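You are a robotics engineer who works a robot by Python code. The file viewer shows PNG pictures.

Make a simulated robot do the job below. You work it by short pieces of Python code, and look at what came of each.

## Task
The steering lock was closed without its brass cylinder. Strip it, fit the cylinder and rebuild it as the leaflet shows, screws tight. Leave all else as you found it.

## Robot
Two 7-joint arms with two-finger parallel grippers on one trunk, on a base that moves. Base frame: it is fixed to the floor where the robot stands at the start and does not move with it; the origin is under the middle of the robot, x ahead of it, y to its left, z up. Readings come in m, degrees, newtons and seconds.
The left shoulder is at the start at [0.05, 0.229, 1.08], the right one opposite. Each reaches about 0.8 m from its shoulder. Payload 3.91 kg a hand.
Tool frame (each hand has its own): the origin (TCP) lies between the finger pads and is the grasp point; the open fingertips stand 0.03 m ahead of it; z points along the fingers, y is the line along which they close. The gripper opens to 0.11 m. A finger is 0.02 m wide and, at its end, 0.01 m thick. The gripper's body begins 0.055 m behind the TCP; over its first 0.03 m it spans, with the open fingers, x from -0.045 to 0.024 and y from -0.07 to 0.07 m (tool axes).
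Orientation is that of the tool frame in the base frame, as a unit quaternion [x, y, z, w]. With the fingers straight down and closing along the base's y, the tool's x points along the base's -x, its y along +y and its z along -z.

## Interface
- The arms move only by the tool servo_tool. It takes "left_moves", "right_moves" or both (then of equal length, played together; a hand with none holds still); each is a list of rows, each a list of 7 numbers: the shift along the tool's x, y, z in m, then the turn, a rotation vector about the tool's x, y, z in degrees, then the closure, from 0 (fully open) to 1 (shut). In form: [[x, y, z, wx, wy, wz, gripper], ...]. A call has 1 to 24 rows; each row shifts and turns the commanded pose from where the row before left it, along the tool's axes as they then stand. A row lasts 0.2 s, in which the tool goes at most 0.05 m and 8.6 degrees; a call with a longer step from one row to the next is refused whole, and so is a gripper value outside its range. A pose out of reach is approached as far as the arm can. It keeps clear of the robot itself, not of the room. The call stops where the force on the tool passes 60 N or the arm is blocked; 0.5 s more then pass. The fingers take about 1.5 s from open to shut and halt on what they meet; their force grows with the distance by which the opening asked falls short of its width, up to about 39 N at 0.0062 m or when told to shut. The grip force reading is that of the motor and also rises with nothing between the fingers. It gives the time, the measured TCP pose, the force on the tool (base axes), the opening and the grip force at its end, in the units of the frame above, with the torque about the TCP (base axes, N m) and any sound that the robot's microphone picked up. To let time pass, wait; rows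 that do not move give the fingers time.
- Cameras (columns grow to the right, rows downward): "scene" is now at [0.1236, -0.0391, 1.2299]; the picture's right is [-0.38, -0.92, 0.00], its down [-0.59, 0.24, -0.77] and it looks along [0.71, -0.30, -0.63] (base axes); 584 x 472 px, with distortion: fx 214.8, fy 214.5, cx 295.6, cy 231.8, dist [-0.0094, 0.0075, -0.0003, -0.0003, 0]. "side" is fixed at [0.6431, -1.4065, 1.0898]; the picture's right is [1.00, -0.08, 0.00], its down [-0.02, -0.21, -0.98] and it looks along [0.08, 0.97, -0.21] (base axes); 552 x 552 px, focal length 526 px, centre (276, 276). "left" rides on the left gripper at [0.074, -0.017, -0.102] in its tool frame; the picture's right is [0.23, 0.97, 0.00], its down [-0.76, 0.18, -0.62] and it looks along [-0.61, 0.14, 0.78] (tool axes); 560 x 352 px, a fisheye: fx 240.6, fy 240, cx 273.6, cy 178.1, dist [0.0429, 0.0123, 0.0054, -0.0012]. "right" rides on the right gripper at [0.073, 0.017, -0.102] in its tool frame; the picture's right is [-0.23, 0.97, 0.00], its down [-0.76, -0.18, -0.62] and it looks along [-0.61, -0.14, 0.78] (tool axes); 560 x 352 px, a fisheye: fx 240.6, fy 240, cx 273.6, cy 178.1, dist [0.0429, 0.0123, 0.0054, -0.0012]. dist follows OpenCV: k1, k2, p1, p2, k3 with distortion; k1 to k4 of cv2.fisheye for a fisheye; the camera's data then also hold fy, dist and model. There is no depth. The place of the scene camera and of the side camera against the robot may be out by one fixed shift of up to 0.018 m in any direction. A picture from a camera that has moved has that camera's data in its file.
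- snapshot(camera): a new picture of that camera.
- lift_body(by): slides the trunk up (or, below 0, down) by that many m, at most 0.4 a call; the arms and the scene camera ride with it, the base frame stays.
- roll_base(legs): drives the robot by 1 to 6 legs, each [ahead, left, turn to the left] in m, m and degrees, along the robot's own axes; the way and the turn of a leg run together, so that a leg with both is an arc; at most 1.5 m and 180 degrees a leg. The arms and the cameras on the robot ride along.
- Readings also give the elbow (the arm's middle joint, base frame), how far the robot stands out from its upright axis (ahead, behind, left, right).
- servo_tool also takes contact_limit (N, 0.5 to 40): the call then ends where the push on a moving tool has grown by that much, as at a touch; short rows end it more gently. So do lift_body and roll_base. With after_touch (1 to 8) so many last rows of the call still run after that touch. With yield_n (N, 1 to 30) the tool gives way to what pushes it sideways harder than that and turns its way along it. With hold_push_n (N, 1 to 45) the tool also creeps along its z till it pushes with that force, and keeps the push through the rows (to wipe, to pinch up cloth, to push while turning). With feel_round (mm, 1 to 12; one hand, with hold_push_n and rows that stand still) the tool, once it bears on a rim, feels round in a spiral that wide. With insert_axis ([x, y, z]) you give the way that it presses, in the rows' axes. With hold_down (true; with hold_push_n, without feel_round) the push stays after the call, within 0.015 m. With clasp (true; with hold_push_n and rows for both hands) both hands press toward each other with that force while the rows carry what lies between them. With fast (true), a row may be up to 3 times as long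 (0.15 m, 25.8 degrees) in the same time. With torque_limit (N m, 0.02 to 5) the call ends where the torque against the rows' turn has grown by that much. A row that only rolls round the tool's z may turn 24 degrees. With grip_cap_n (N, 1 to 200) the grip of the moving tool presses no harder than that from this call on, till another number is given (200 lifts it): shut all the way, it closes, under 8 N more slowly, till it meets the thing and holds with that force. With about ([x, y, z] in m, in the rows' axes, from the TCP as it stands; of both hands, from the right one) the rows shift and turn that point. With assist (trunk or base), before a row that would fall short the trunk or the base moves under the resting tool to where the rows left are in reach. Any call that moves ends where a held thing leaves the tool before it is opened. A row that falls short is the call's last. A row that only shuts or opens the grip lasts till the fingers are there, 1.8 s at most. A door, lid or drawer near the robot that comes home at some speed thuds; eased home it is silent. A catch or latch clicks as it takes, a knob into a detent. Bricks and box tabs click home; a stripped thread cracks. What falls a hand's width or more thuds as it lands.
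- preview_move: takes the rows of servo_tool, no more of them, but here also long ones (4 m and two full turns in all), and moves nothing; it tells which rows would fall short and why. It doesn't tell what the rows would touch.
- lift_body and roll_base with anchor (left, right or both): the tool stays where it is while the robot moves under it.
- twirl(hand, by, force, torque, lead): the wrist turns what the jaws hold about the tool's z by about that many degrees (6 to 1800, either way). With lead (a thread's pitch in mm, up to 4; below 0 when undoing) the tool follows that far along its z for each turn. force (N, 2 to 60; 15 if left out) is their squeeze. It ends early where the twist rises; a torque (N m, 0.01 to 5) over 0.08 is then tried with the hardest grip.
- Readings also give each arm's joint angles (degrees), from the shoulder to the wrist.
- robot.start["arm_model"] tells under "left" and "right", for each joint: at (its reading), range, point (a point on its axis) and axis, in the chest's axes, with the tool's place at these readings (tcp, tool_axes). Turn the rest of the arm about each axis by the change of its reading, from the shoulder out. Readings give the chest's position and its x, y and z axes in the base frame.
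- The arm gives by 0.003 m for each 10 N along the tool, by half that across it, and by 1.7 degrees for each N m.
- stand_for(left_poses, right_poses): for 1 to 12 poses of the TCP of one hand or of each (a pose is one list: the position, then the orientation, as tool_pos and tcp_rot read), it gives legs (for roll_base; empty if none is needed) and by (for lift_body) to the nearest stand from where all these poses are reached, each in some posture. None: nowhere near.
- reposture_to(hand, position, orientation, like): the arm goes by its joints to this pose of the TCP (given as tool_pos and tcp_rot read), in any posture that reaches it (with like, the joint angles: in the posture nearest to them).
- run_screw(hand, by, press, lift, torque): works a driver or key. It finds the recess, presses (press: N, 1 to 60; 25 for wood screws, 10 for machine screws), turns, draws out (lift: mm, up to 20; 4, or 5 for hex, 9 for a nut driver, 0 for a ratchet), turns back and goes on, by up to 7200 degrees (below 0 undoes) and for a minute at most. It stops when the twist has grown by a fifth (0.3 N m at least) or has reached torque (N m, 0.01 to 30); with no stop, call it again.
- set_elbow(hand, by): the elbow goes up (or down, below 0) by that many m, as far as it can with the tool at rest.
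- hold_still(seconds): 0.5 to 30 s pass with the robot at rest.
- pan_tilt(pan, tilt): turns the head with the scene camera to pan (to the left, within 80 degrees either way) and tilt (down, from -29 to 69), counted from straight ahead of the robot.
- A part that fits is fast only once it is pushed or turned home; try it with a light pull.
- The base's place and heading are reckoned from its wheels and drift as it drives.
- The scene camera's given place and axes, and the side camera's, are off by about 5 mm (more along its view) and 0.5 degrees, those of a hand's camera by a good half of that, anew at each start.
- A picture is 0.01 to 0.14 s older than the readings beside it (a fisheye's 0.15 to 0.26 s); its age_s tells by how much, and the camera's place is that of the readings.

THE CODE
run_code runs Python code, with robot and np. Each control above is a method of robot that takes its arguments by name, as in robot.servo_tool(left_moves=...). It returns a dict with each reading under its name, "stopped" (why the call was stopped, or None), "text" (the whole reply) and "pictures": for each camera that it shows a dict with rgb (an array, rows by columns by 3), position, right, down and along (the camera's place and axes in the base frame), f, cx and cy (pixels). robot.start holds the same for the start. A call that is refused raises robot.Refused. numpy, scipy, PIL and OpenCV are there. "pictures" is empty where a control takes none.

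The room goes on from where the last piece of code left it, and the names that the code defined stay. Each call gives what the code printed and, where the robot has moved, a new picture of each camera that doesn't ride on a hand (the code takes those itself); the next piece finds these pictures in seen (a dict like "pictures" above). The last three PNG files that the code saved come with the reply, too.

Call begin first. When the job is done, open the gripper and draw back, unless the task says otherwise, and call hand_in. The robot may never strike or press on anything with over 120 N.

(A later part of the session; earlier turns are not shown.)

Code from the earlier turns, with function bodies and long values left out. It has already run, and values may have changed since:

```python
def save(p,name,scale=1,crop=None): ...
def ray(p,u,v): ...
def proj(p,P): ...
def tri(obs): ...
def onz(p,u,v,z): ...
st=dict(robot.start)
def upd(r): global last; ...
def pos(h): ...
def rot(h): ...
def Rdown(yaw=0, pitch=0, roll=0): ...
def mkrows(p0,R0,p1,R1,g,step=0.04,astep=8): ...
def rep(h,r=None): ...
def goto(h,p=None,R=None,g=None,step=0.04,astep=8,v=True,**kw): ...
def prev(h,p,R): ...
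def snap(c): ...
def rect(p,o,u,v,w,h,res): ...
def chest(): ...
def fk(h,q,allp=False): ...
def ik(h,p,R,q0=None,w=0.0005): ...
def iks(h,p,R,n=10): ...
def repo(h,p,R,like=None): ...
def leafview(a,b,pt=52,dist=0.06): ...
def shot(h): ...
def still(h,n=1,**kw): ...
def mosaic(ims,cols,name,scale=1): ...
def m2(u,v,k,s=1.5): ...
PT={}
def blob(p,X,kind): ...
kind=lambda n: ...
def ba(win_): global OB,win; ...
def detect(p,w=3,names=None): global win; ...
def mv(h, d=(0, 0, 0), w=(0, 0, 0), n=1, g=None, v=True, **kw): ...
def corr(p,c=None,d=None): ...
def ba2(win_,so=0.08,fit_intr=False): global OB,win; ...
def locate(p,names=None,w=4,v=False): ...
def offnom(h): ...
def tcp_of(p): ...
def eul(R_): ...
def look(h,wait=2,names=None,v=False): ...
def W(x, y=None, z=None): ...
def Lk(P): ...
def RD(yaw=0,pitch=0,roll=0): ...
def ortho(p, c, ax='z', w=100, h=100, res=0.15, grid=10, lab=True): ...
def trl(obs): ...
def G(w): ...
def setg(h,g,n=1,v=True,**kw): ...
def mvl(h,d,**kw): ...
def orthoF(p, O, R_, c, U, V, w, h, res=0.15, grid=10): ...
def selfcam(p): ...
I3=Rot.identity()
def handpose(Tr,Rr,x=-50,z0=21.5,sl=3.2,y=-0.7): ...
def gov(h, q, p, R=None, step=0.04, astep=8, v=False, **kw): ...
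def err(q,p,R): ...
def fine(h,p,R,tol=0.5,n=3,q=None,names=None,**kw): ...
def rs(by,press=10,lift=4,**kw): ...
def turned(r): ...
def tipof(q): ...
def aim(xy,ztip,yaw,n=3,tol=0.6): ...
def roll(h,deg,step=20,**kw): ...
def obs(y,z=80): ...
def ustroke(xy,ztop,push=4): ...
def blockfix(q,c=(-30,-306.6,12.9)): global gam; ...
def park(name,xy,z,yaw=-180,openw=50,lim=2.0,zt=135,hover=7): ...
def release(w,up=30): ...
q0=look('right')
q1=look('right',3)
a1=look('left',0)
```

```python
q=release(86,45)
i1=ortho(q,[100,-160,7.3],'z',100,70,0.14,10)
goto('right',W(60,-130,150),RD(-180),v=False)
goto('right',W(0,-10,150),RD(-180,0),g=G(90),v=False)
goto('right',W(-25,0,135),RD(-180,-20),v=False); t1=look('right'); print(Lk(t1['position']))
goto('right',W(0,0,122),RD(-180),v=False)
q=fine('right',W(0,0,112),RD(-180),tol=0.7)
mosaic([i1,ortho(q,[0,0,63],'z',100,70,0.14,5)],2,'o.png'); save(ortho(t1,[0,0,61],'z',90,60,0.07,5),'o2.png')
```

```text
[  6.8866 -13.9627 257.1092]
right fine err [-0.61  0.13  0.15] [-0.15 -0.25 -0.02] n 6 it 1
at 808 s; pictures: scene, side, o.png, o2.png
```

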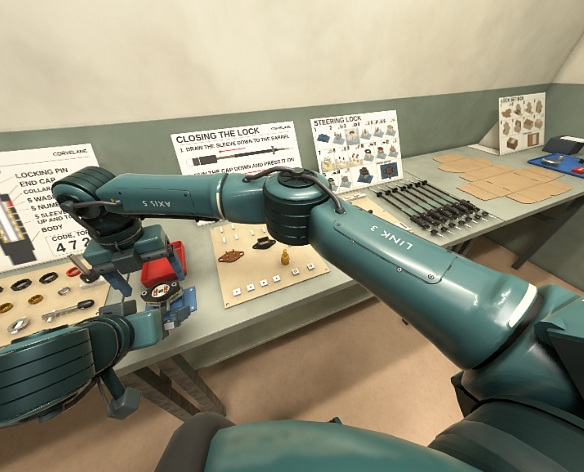

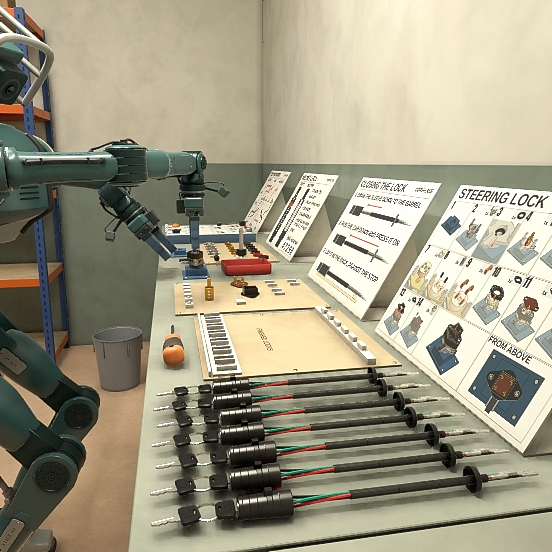

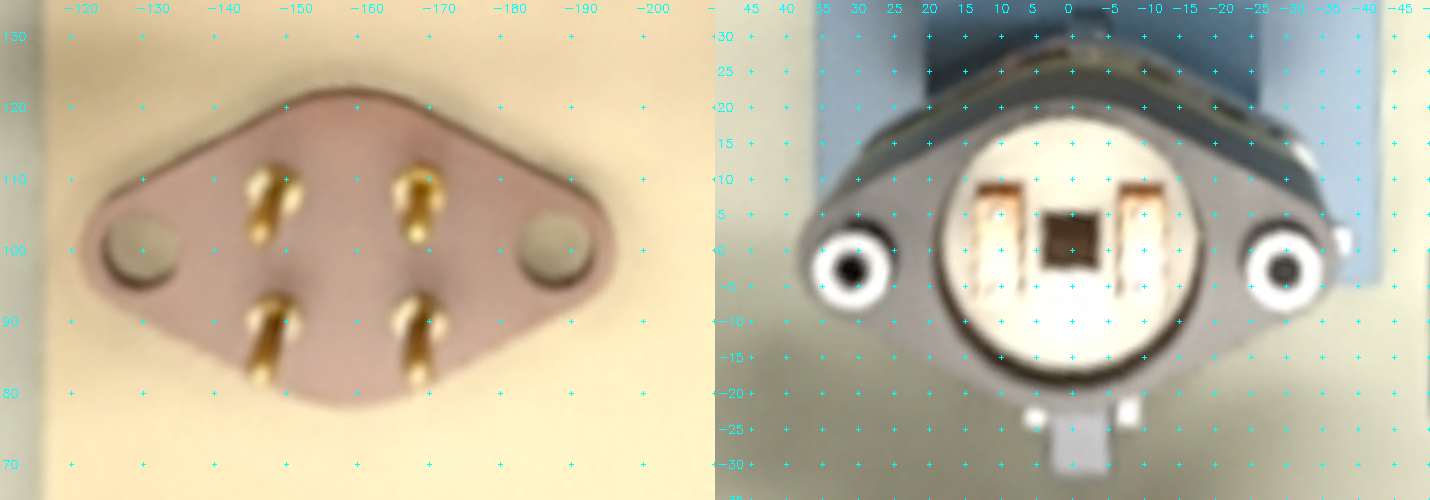

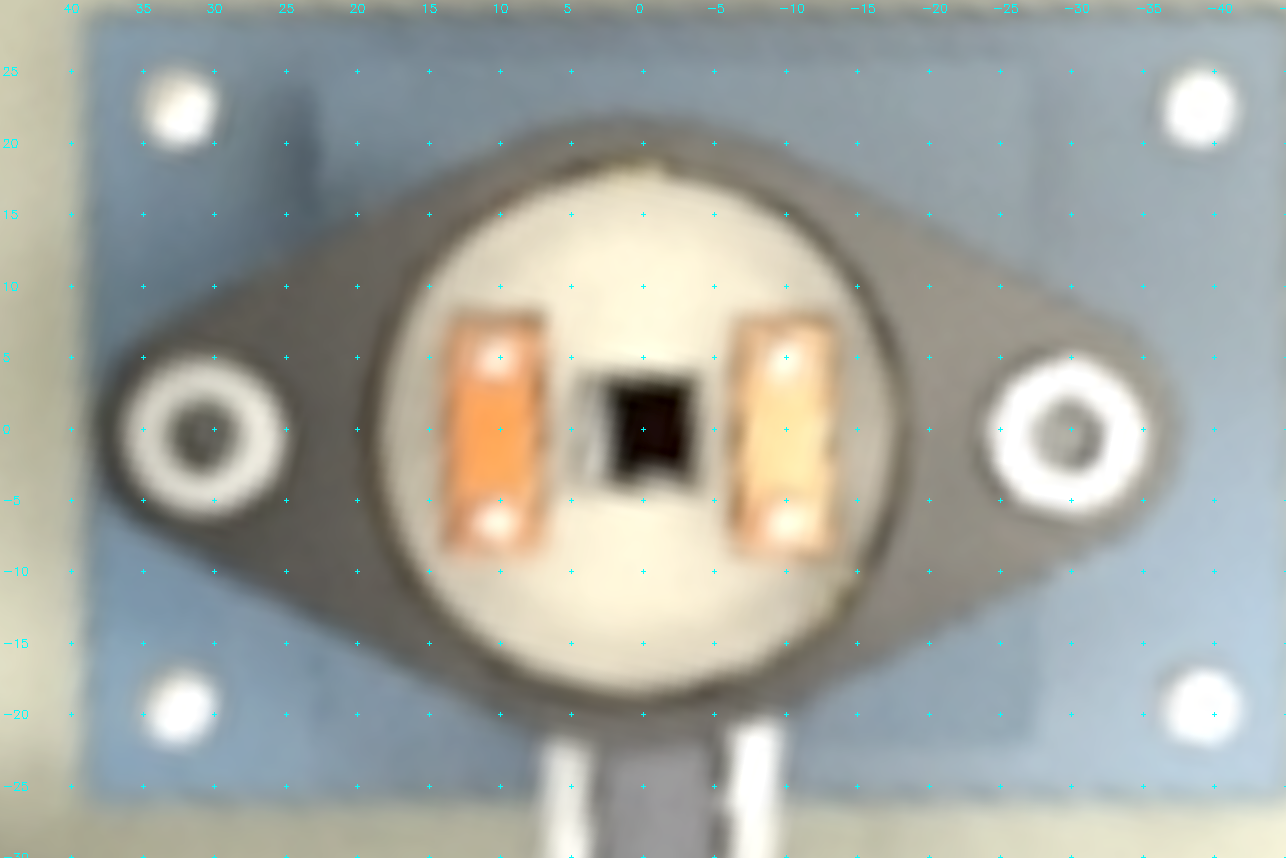

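```python
def descend(q,xy,z,yaw=-180,lim=3,mid=4):
    gov('right',q,W(*xy,z+mid),RD(yaw),step=0.005,contact_limit=lim)
    q=look('right'); r=mvl('right',np.array([*xy,z])-Lk(q['T']),n=3,contact_limit=lim,v=False)
    q=look('right'); print('at',Lk(q['T']).round(2),eul(q['R']).round(2),q['n'],r['stopped']); return q
def pinch(w,cap):
    setg('right',G(w+5),v=False); setg('right',1.0,2,grip_cap_n=cap,v=False); q=look('right',3)
    print('pinch',Lk(q['T']).round(2),eul(q['R']).round(2),st['right_opening'],st['right_gripper_force'],st['right_mean force']); return q
setg('right',G(86),v=False)
q=descend(q,(-0.3,0.2),84)
q0=pinch(74,18)
r=mvl('right',[0,0,6],n=6,contact_limit=2.5); q1=look('right',3); a1=look('left',0); print(Lk(q1['T']),st['right_mean force'])
save(ortho(a1,[0,0,55],'x',120,70,0.1,5),'o.png')
```

```text
at [-0.8   1.41 84.21] [   0.     -0.32 -173.92] 6 None
pinch [-0.61  0.64 84.27] [   0.07   -0.29 -174.01] 0.0737 15.2 [0.43, -0.17, -0.01]
right p [0.5438 0.0161 0.8908] e [   0.1   -0.2 -174. ] F [0.6, 0.4, -1.0] M [-0.01, -0.01, 0.01] op 0.0737 gf 15.5 stop None 
[-0.8372  0.5502 90.4398] [0.37, -0.14, 0.02]
at 816 s; pictures: scene, side, o.png
```

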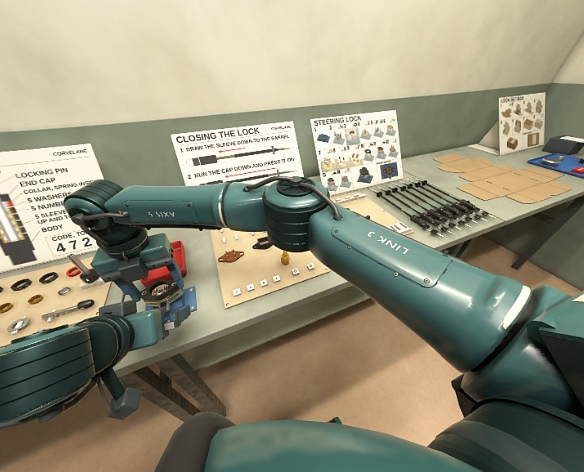

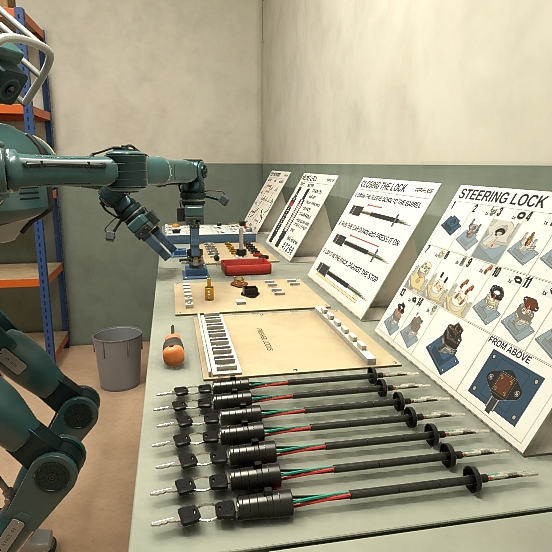

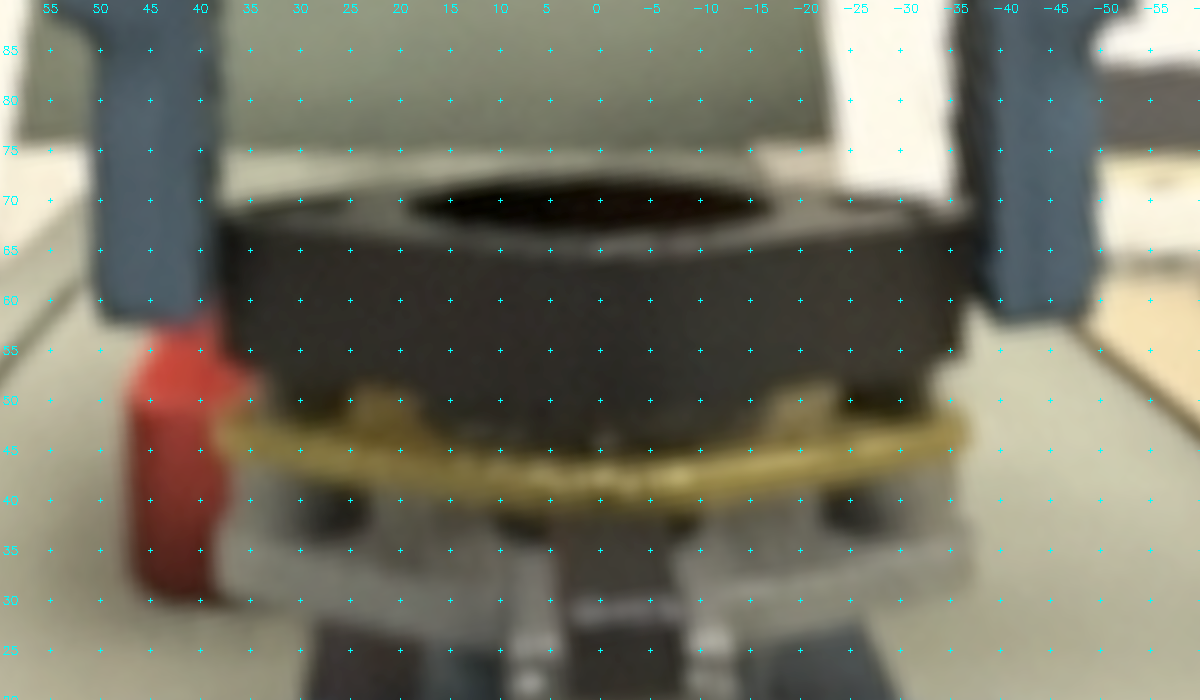

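```python
r=mvl('right',[0,0,18],n=12,contact_limit=2.5); assert not r['stopped']
r=mvl('right',[0,0,14],n=4,v=False); q1=look('right',3); a1=look('left',0); print(Lk(q1['T']),st['right_mean force'])
save(ortho(a1,[0,0,62],'x',120,80,0.1,5),'o.png'); INHAND_SPACER=q1
r=park('spacer',(45,-170),39.5)
```

```text
right p [0.5439 0.0166 0.9075] e [   0.1   -0.2 -174. ] F [1.0, 0.5, -0.7] M [0.02, 0.0, -0.01] op 0.0737 gf 15.4 stop None 
[ -0.375    0.0558 122.2454] [0.02, -0.02, 0.12]
right fine err [-0.29 -0.41  0.18] [-0.17  0.32 -0.08] n 4 it 2
right p [ 0.6063 -0.1474  0.8404] e [   0.1   -0.3 -174. ] F [-0.3, 0.0, -0.3] M [0.01, -0.03, -0.04] op 0.0737 gf 15.8 stop stopped in row 12 (right hand): the force on the tool changed by as much as was asked; the commanded pose now lies on the row's line, as far along as the tool got 
down [  44.5 -169.7   39.2] [  44.5 -168.6   40.4] [   0.23   -0.31 -174.06] [-0.12, -0.17, 0.13] 3 [85.0, 11.7, -92.9, 67.9, -92.9, 84.9, 55.8]
at 831 s; pictures: scene, side, o.png
```

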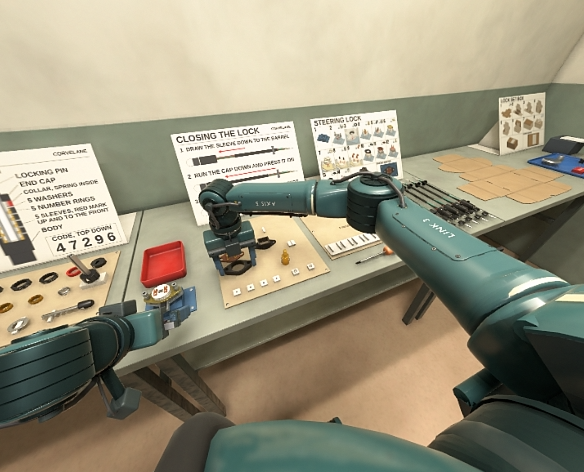

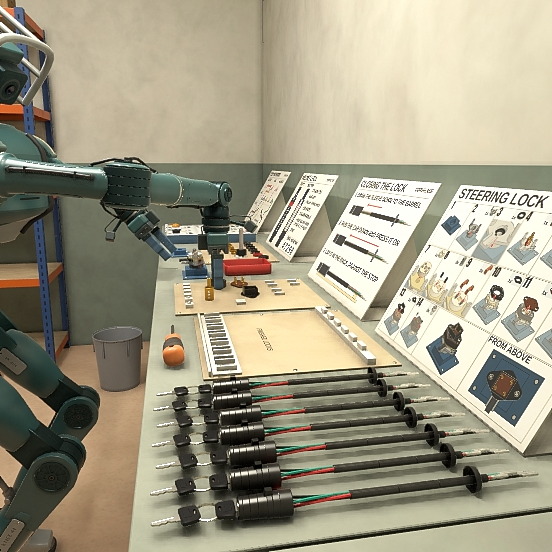

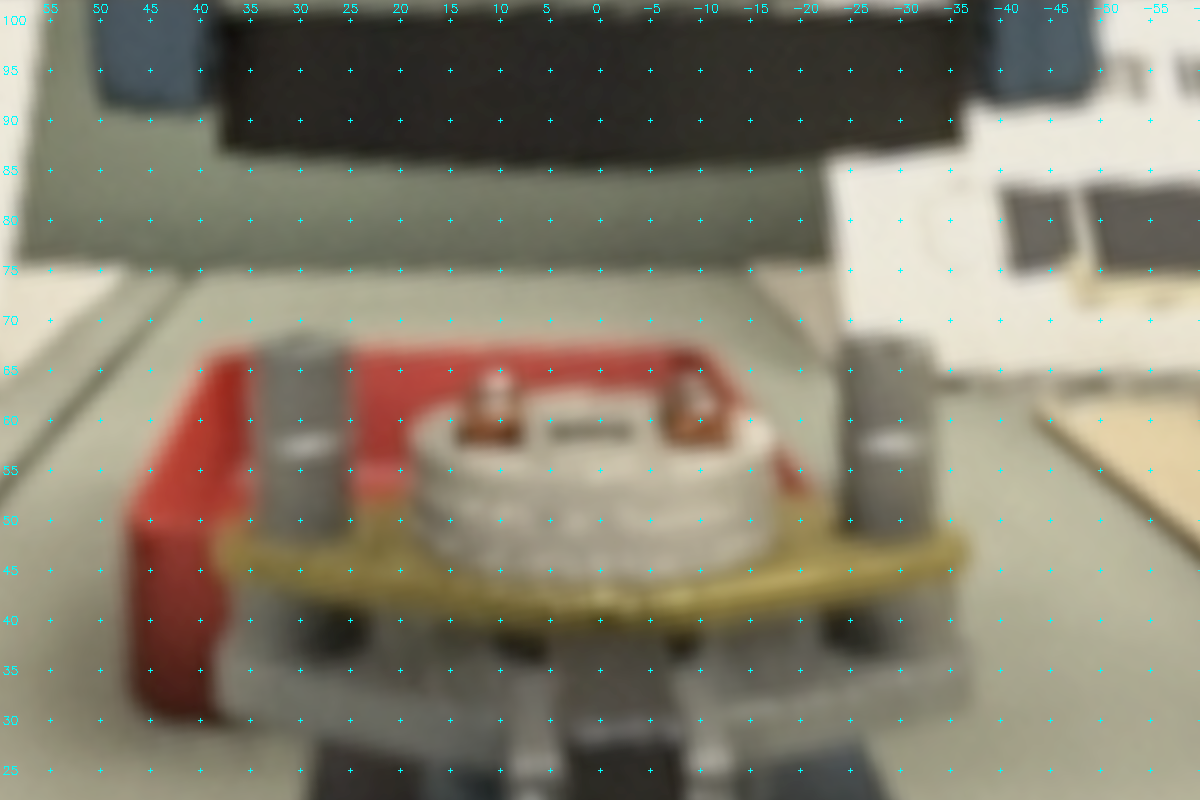

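```python
q=release(86,45); i1=ortho(q,[45,-170,18],'z',100,70,0.14,10)
OBS=(W(-97,14,88),RD(-8,42)); goto('left',*OBS); print(st['left_joint angles'])
goto('right',W(30,-120,150),RD(-140),g=G(52),v=False)
goto('right',W(0,-5,140),RD(-90,0),v=False)
q=fine('right',W(0,0,108),RD(-90),tol=0.7)
mosaic([i1,ortho(q,[0,0,59],'z',100,70,0.14,5)],2,'o.png'); save(q,'r.png',2)
```

```text
left p [0.4475 0.0189 0.8895] e [ -0.3 -41.8  -1.7] F [0.5, 0.3, 0.2] M [0.03, 0.02, 0.06] op 0.1098 gf 0.0 stop None 
[78.4, 52.1, -93.0, 142.5, -145.6, 84.3, -93.6]
right fine err [-0.41  0.58  0.21] [0.14 0.16 0.15] n 4 it 1
at 840 s; pictures: scene, side, o.png, r.png
```

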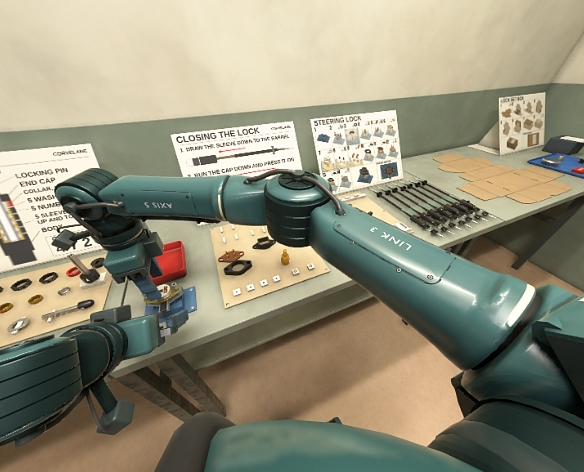

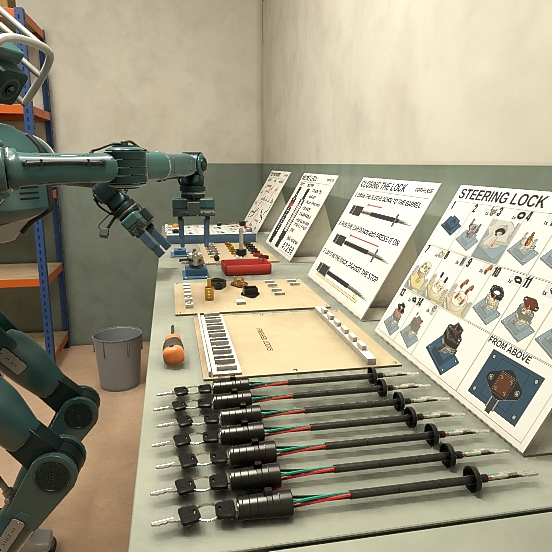

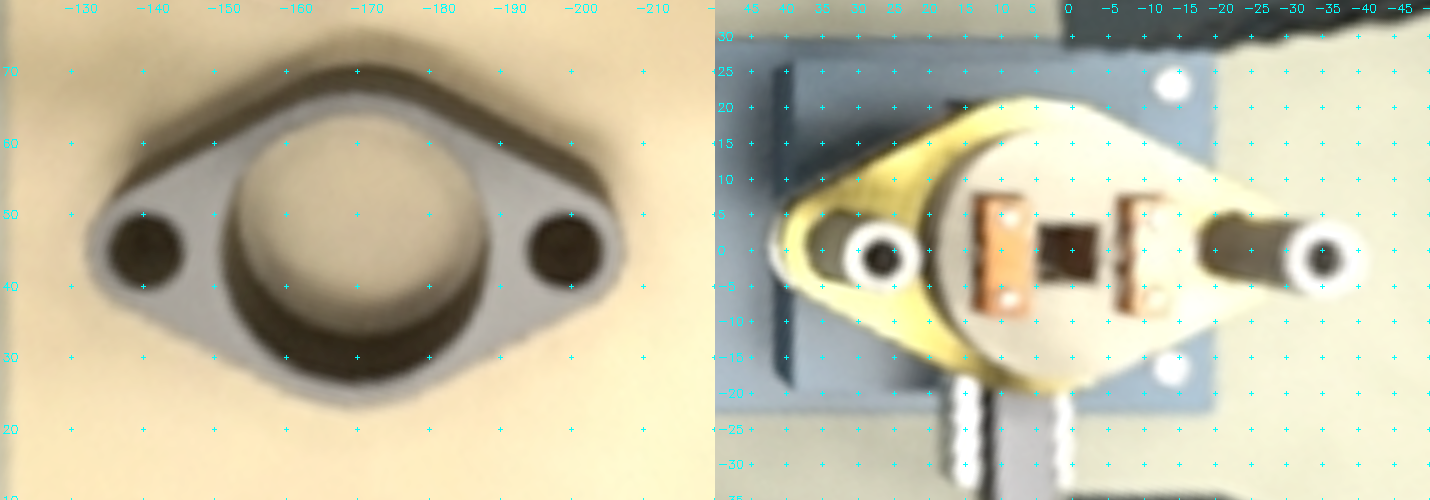

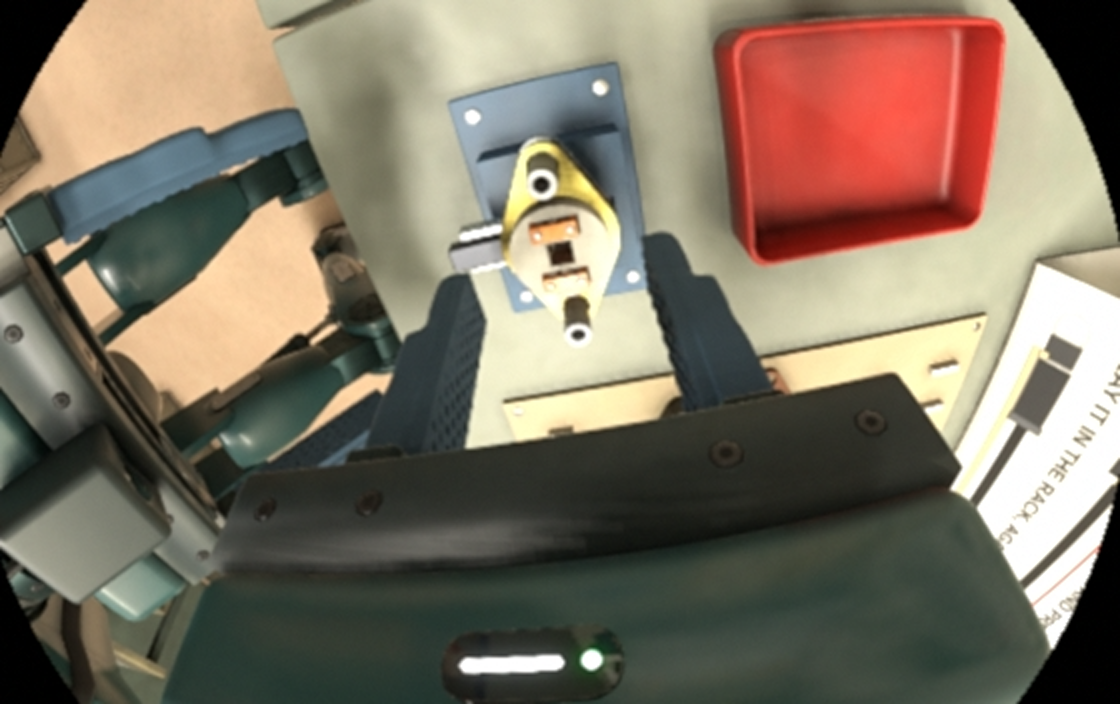

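```python
setg('right',G(48),v=False)
q=descend(q,(-0.1,0.4),81.7,yaw=-90)
q0=pinch(36.5,12)
r=mvl('right',[0,0,6],n=6,contact_limit=2.5); q1=look('right',3); a1=look('left',0); print(Lk(q1['T']),st['right_mean force'])
save(ortho(a1,[0,0,58],'x',100,50,0.1,5),'o.png')
mosaic([orthoF(selfcam(x),np.zeros(3),I3,[0,0,22.7],[0,1,0],[-1,0,0],60,60,0.1,5) for x in(q0,q1)],2,'o2.png')
```

```text
at [ 0.55  0.55 82.14] [  0.08   0.09 -84.04] 4 None
pinch [ 0.74  0.46 81.59] [  0.08   0.09 -84.01] 0.0356 10.5 [0.13, -0.17, 0.02]
right p [0.5462 0.017  0.8874] e [  0.1   0.1 -84. ] F [-0.1, 0.6, 0.1] M [-0.01, -0.03, -0.02] op 0.0356 gf 10.8 stop None 
[ 0.5625  0.6357 87.5697] [0.13, -0.38, 0.06]
at 849 s; pictures: scene, side, o.png, o2.png
```

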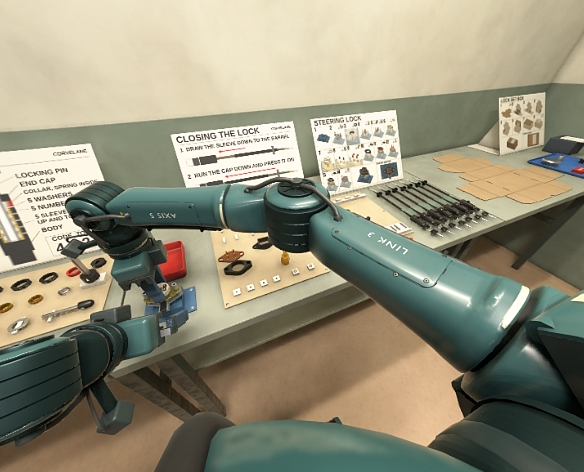

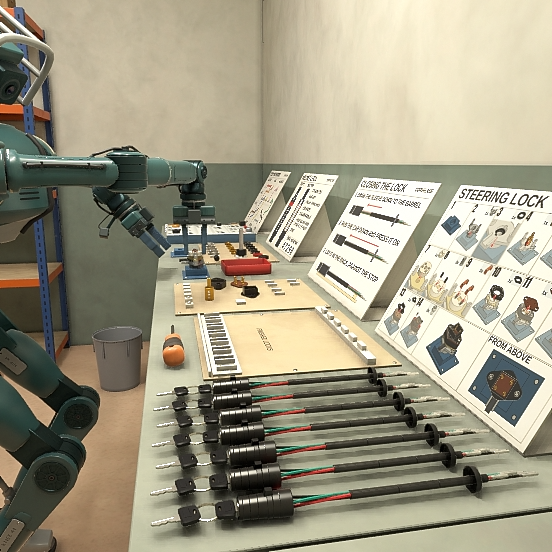

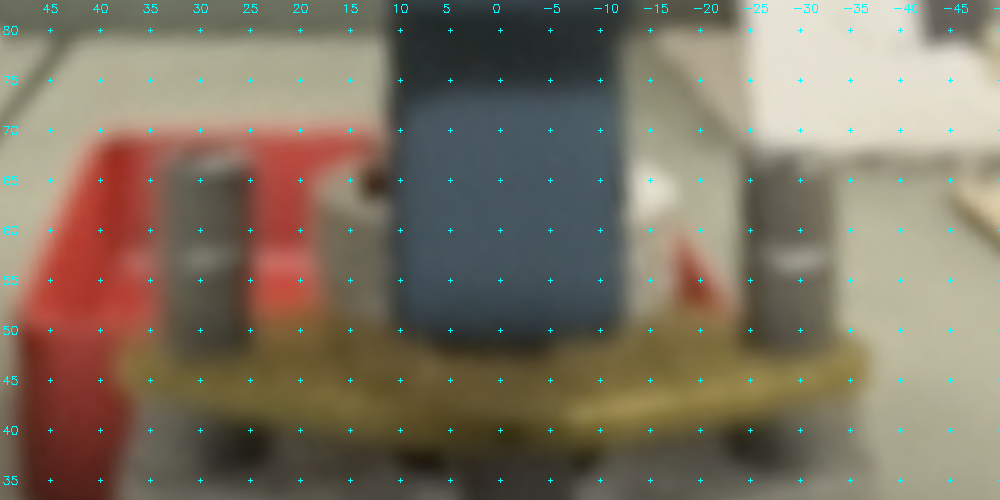

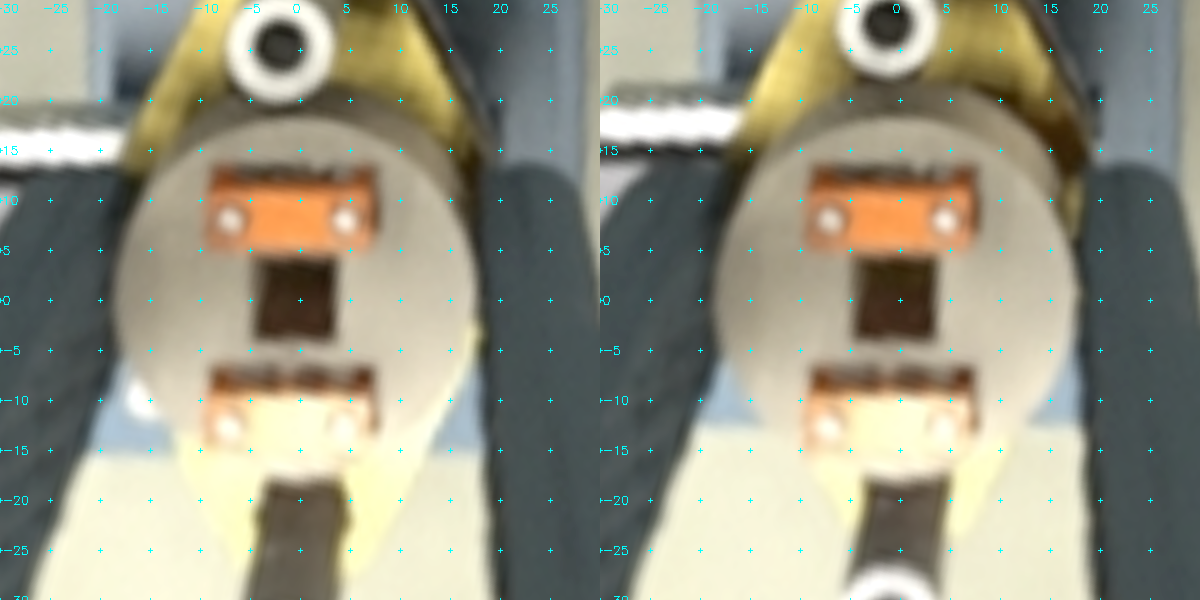

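```python
INHAND_ROTOR=q1
mvl('right',[0,0,18],n=6,v=False); mvl('right',[0,0,30],n=4,v=False)
goto('right',W(20,-120,138),RD(-110),step=0.02,astep=4,v=False)
r=park('rotor',(52,-262),36.8)
q=release(46,45); 
mosaic([ortho(q,[52,-262,14.2],'z',70,70,0.12,10)],1,'o.png')
```

```text
right fine err [ 0.15 -0.52  0.28] [-0.03  0.24  0.03] n 2 it 2
right p [ 0.6247 -0.2386  0.8377] e [   0.1   -0.2 -173.9] F [-0.4, 0.3, 0.6] M [0.0, 0.03, -0.01] op 0.0356 gf 10.4 stop stopped in row 11 (right hand): the force on the tool changed by as much as was asked; the commanded pose now lies on the row's line, as far along as the tool got 
down [  51.8 -261.4   36.7] [  53.1 -261.2   37.7] [   0.05   -0.14 -173.84] [-0.13, 0.0, 0.43] 1 [84.5, 25.0, -92.3, 74.6, -93.5, 84.4, 49.1]
at 867 s; pictures: scene, side, o.png
```

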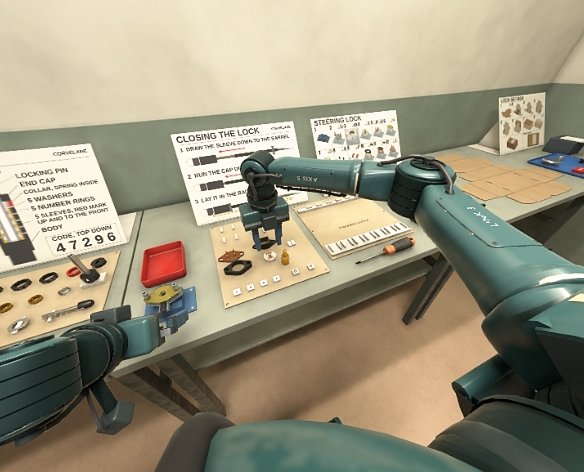

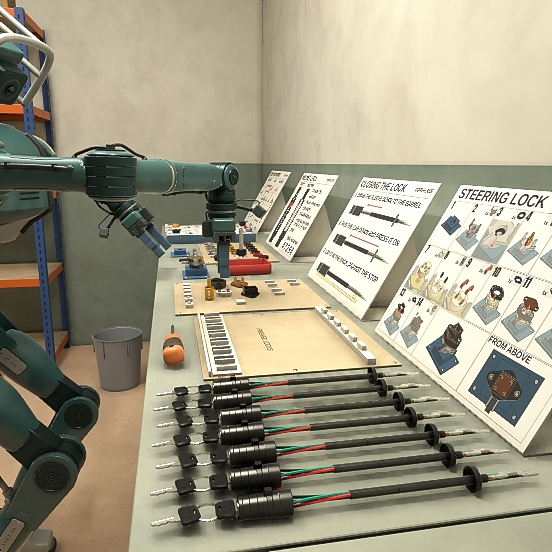

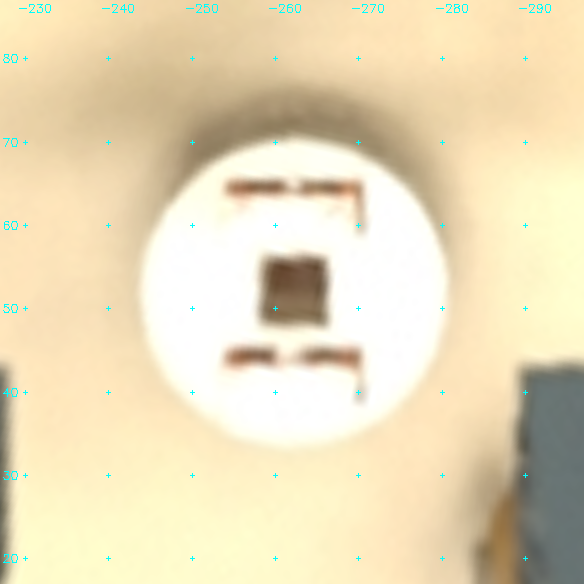

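```python
goto('right',W(40,-200,140),RD(-180),g=G(88),v=False)
goto('right',W(0,-5,140),RD(-180,0),v=False)
q=fine('right',W(0,0,105),RD(-180),tol=0.7)
i1=ortho(q,[0,0,48],'z',100,70,0.12,5)
q=descend(q,(-0.3,0.3),75.0)
a1=look('left',0)
mosaic([i1,ortho(a1,[0,0,50],'x',110,60,0.12,5)],2,'o.png')
```

```text
right fine err [-0.49  0.65  0.37] [-0.27 -0.22  0.05] n 7 it 2
at [-0.53  0.52 74.58] [  -0.3    -0.01 -173.93] 6 None
at 875 s; pictures: scene, side, o.png
```

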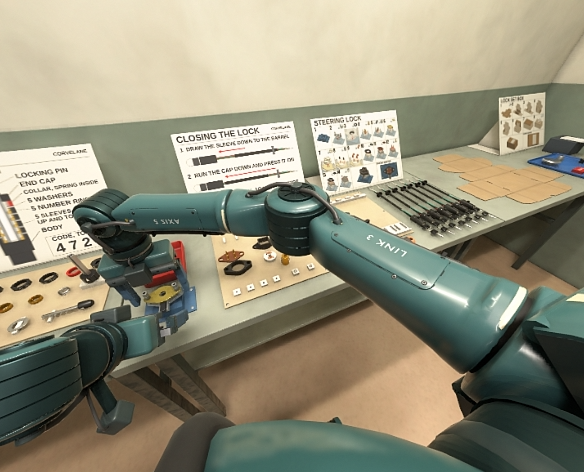

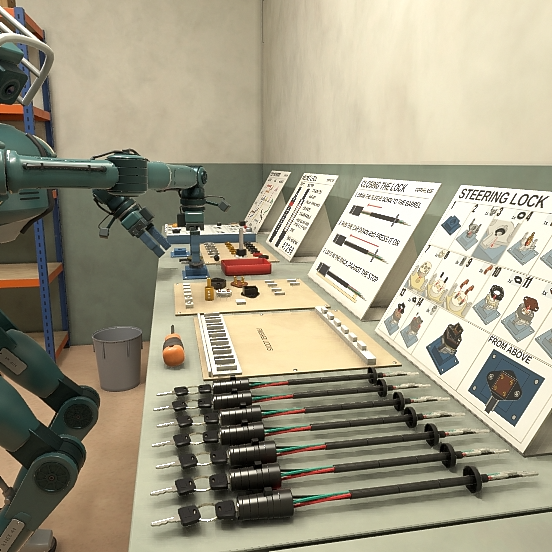

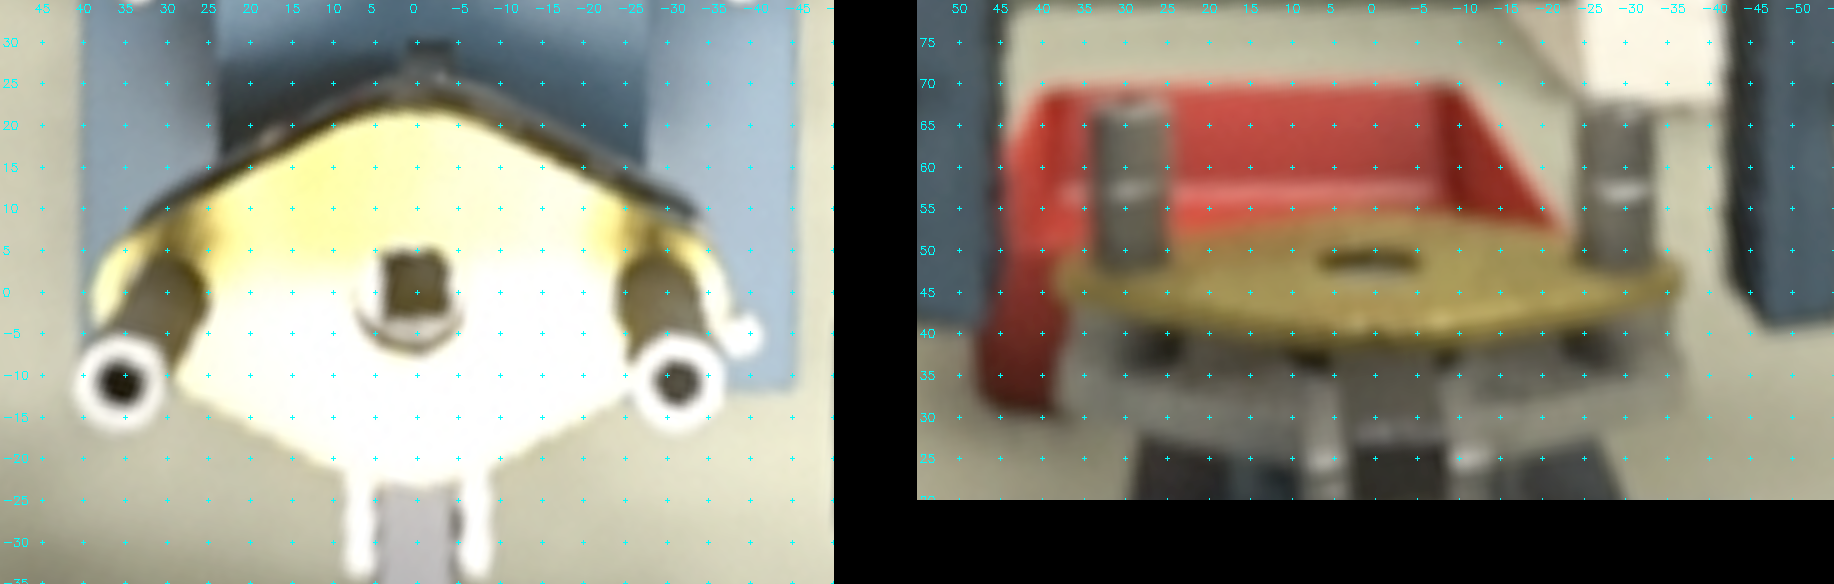

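```python
q0=pinch(74,18)
r=mvl('right',[0,0,6],n=6,contact_limit=2.5); q1=look('right',3); a1=look('left',0); print(Lk(q1['T']),st['right_mean force'])
save(ortho(a1,[0,0,48],'x',110,60,0.1,5),'o.png')
```

```text
pinch [-0.43  0.41 74.83] [  -0.3     0.   -173.93] 0.0743 14.9 [-0.34, -0.16, 0.16]
right p [0.5434 0.017  0.8818] e [  -0.2    0.  -173.9] F [0.5, -0.3, -0.5] M [0.0, 0.0, 0.02] op 0.0743 gf 14.9 stop None 
[-0.4531  0.3203 81.0955] [-0.11, 0.1, -0.18]
at 880 s; pictures: scene, side, o.png
```

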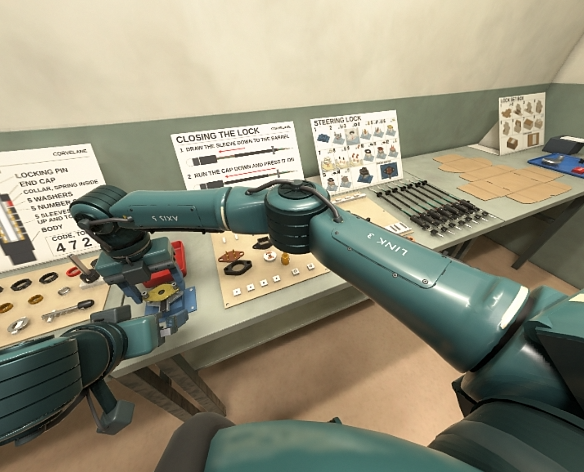

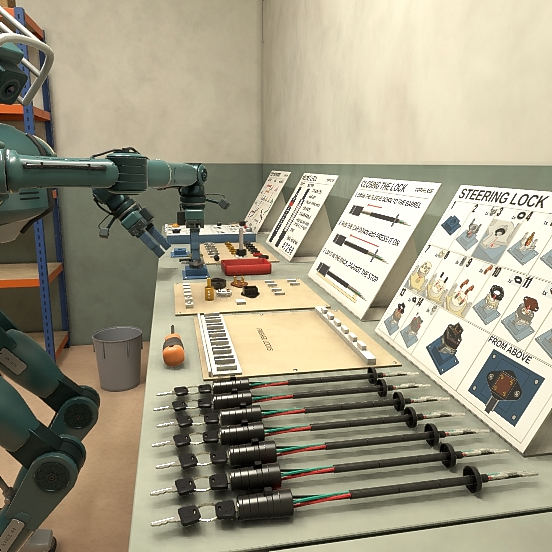

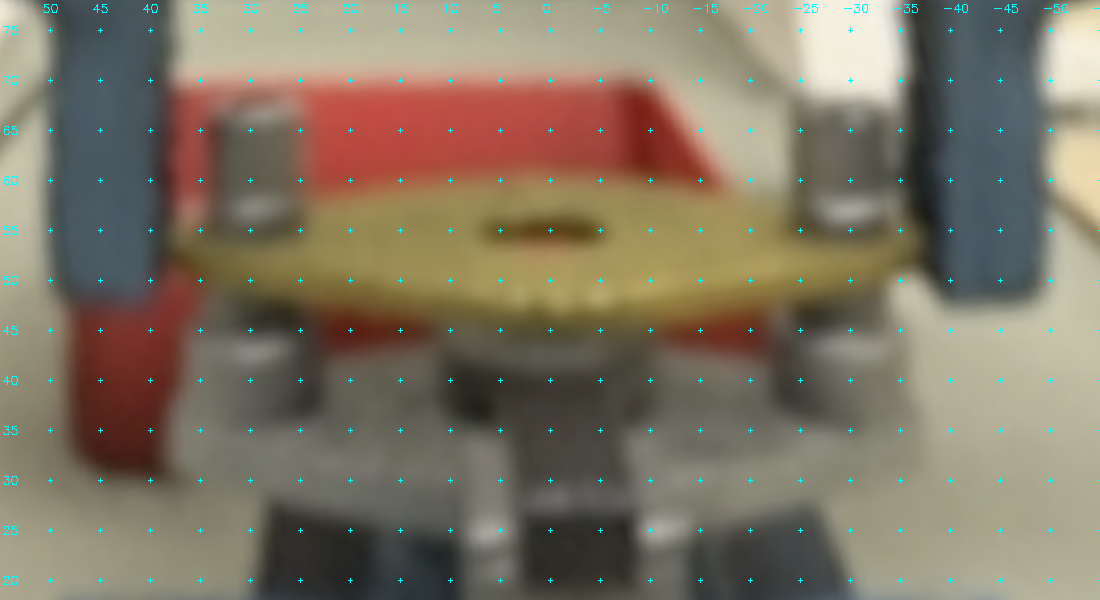

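```python
r=mvl('right',[0,0,20],n=14,contact_limit=2.5); assert not r['stopped']
r=mvl('right',[0,0,14],n=4,v=False); q1=look('right',3); INHAND_YELLOW=q1; a1=look('left',0)
save(ortho(a1,[0,0,55],'x',110,70,0.1,5),'o.png')
mvl('right',[0,0,22],n=3,v=False)
goto('right',W(-10,-140,138),RD(-150),step=0.02,astep=4,v=False)
r=park('yellow',(-30,-236.3),39.2,yaw=-90)
```

```text
right p [0.5439 0.0169 0.9003] e [  -0.2    0.  -173.9] F [1.1, -0.6, -0.1] M [0.0, 0.02, -0.02] op 0.0743 gf 14.8 stop None 
right fine err [-0.37  0.01  0.2 ] [ 0.08 -0.39 -0.41] n 1 it 2
right p [ 0.5393 -0.2221  0.8402] e [  0.2   0.1 -84.3] F [0.0, 0.4, 1.2] M [0.03, -0.01, 0.0] op 0.0743 gf 15.1 stop stopped in row 11 (right hand): the force on the tool changed by as much as was asked; the commanded pose now lies on the row's line, as far along as the tool got 
down [ -30.1 -236.7   38.2] [ -30.1 -235.8   40.2] [  0.32   0.14 -84.32] [0.14, -0.23, 0.36] 1 [82.9, 30.6, -90.1, 97.2, -96.8, 86.8, -23.6]
at 899 s; pictures: scene, side, o.png
```

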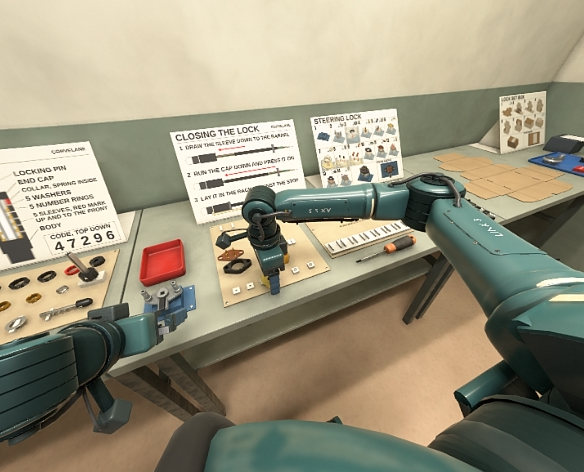

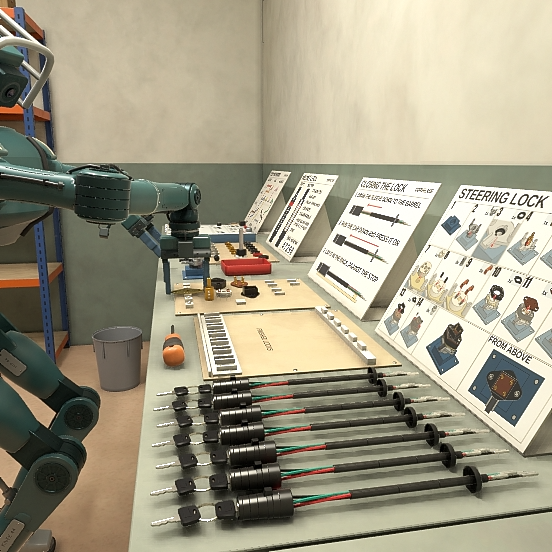

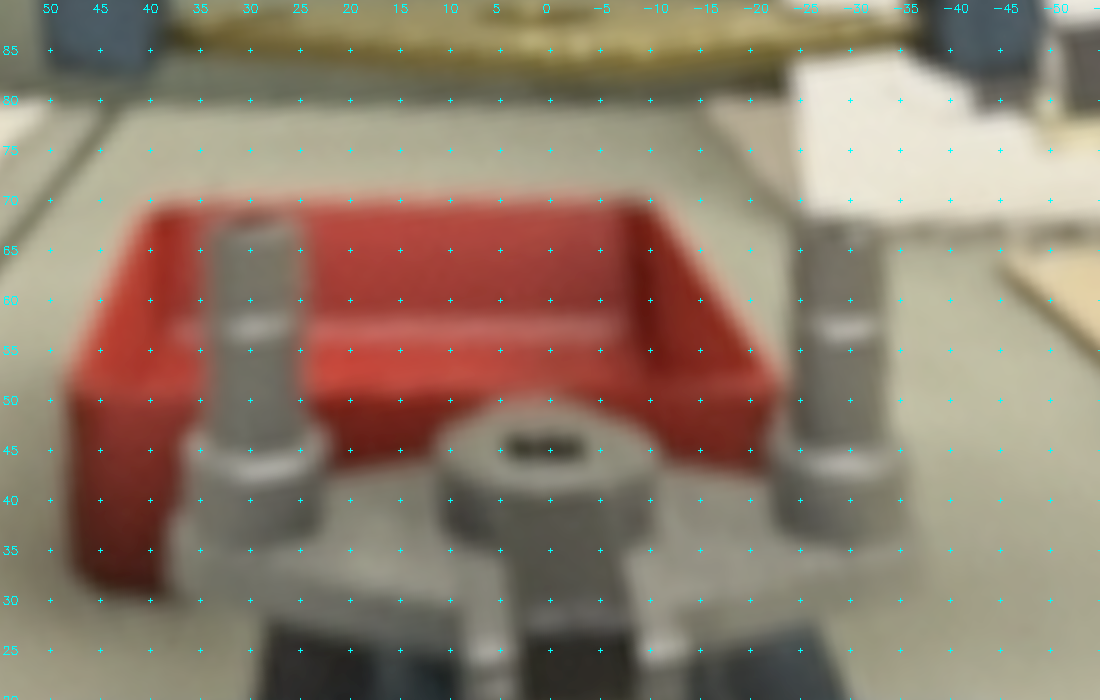

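```python
q=release(84,45); i1=ortho(q,[-30,-236,12.4],'z',70,100,0.14,10)
PT3=PT.pop('H3');PT4=PT.pop('H4')
goto('right',W(0,-150,140),RD(-140),g=G(70),v=False)
goto('right',W(-20,0,125),RD(-180,-20),v=False); t1=look('right')
goto('right',W(0,0,105),RD(-180),v=False); t2=look('right')
goto('right',W(0,0,112),RD(-90),v=False); t3=look('right')
gam=0.75
save(i1,'o0.png')
mosaic([ortho(t,[-5,0,45],'z',80,90,0.125,5) for t in(t1,t2,t3)],3,'o.png'); print([Lk(t['position']).round(0) for t in(t1,t2,t3)])
```

```text
[array([ 13., -15., 247.]), array([ 73., -15., 207.]), array([ 14.,  72., 215.])]
at 911 s; pictures: scene, side, o0.png, o.png
```

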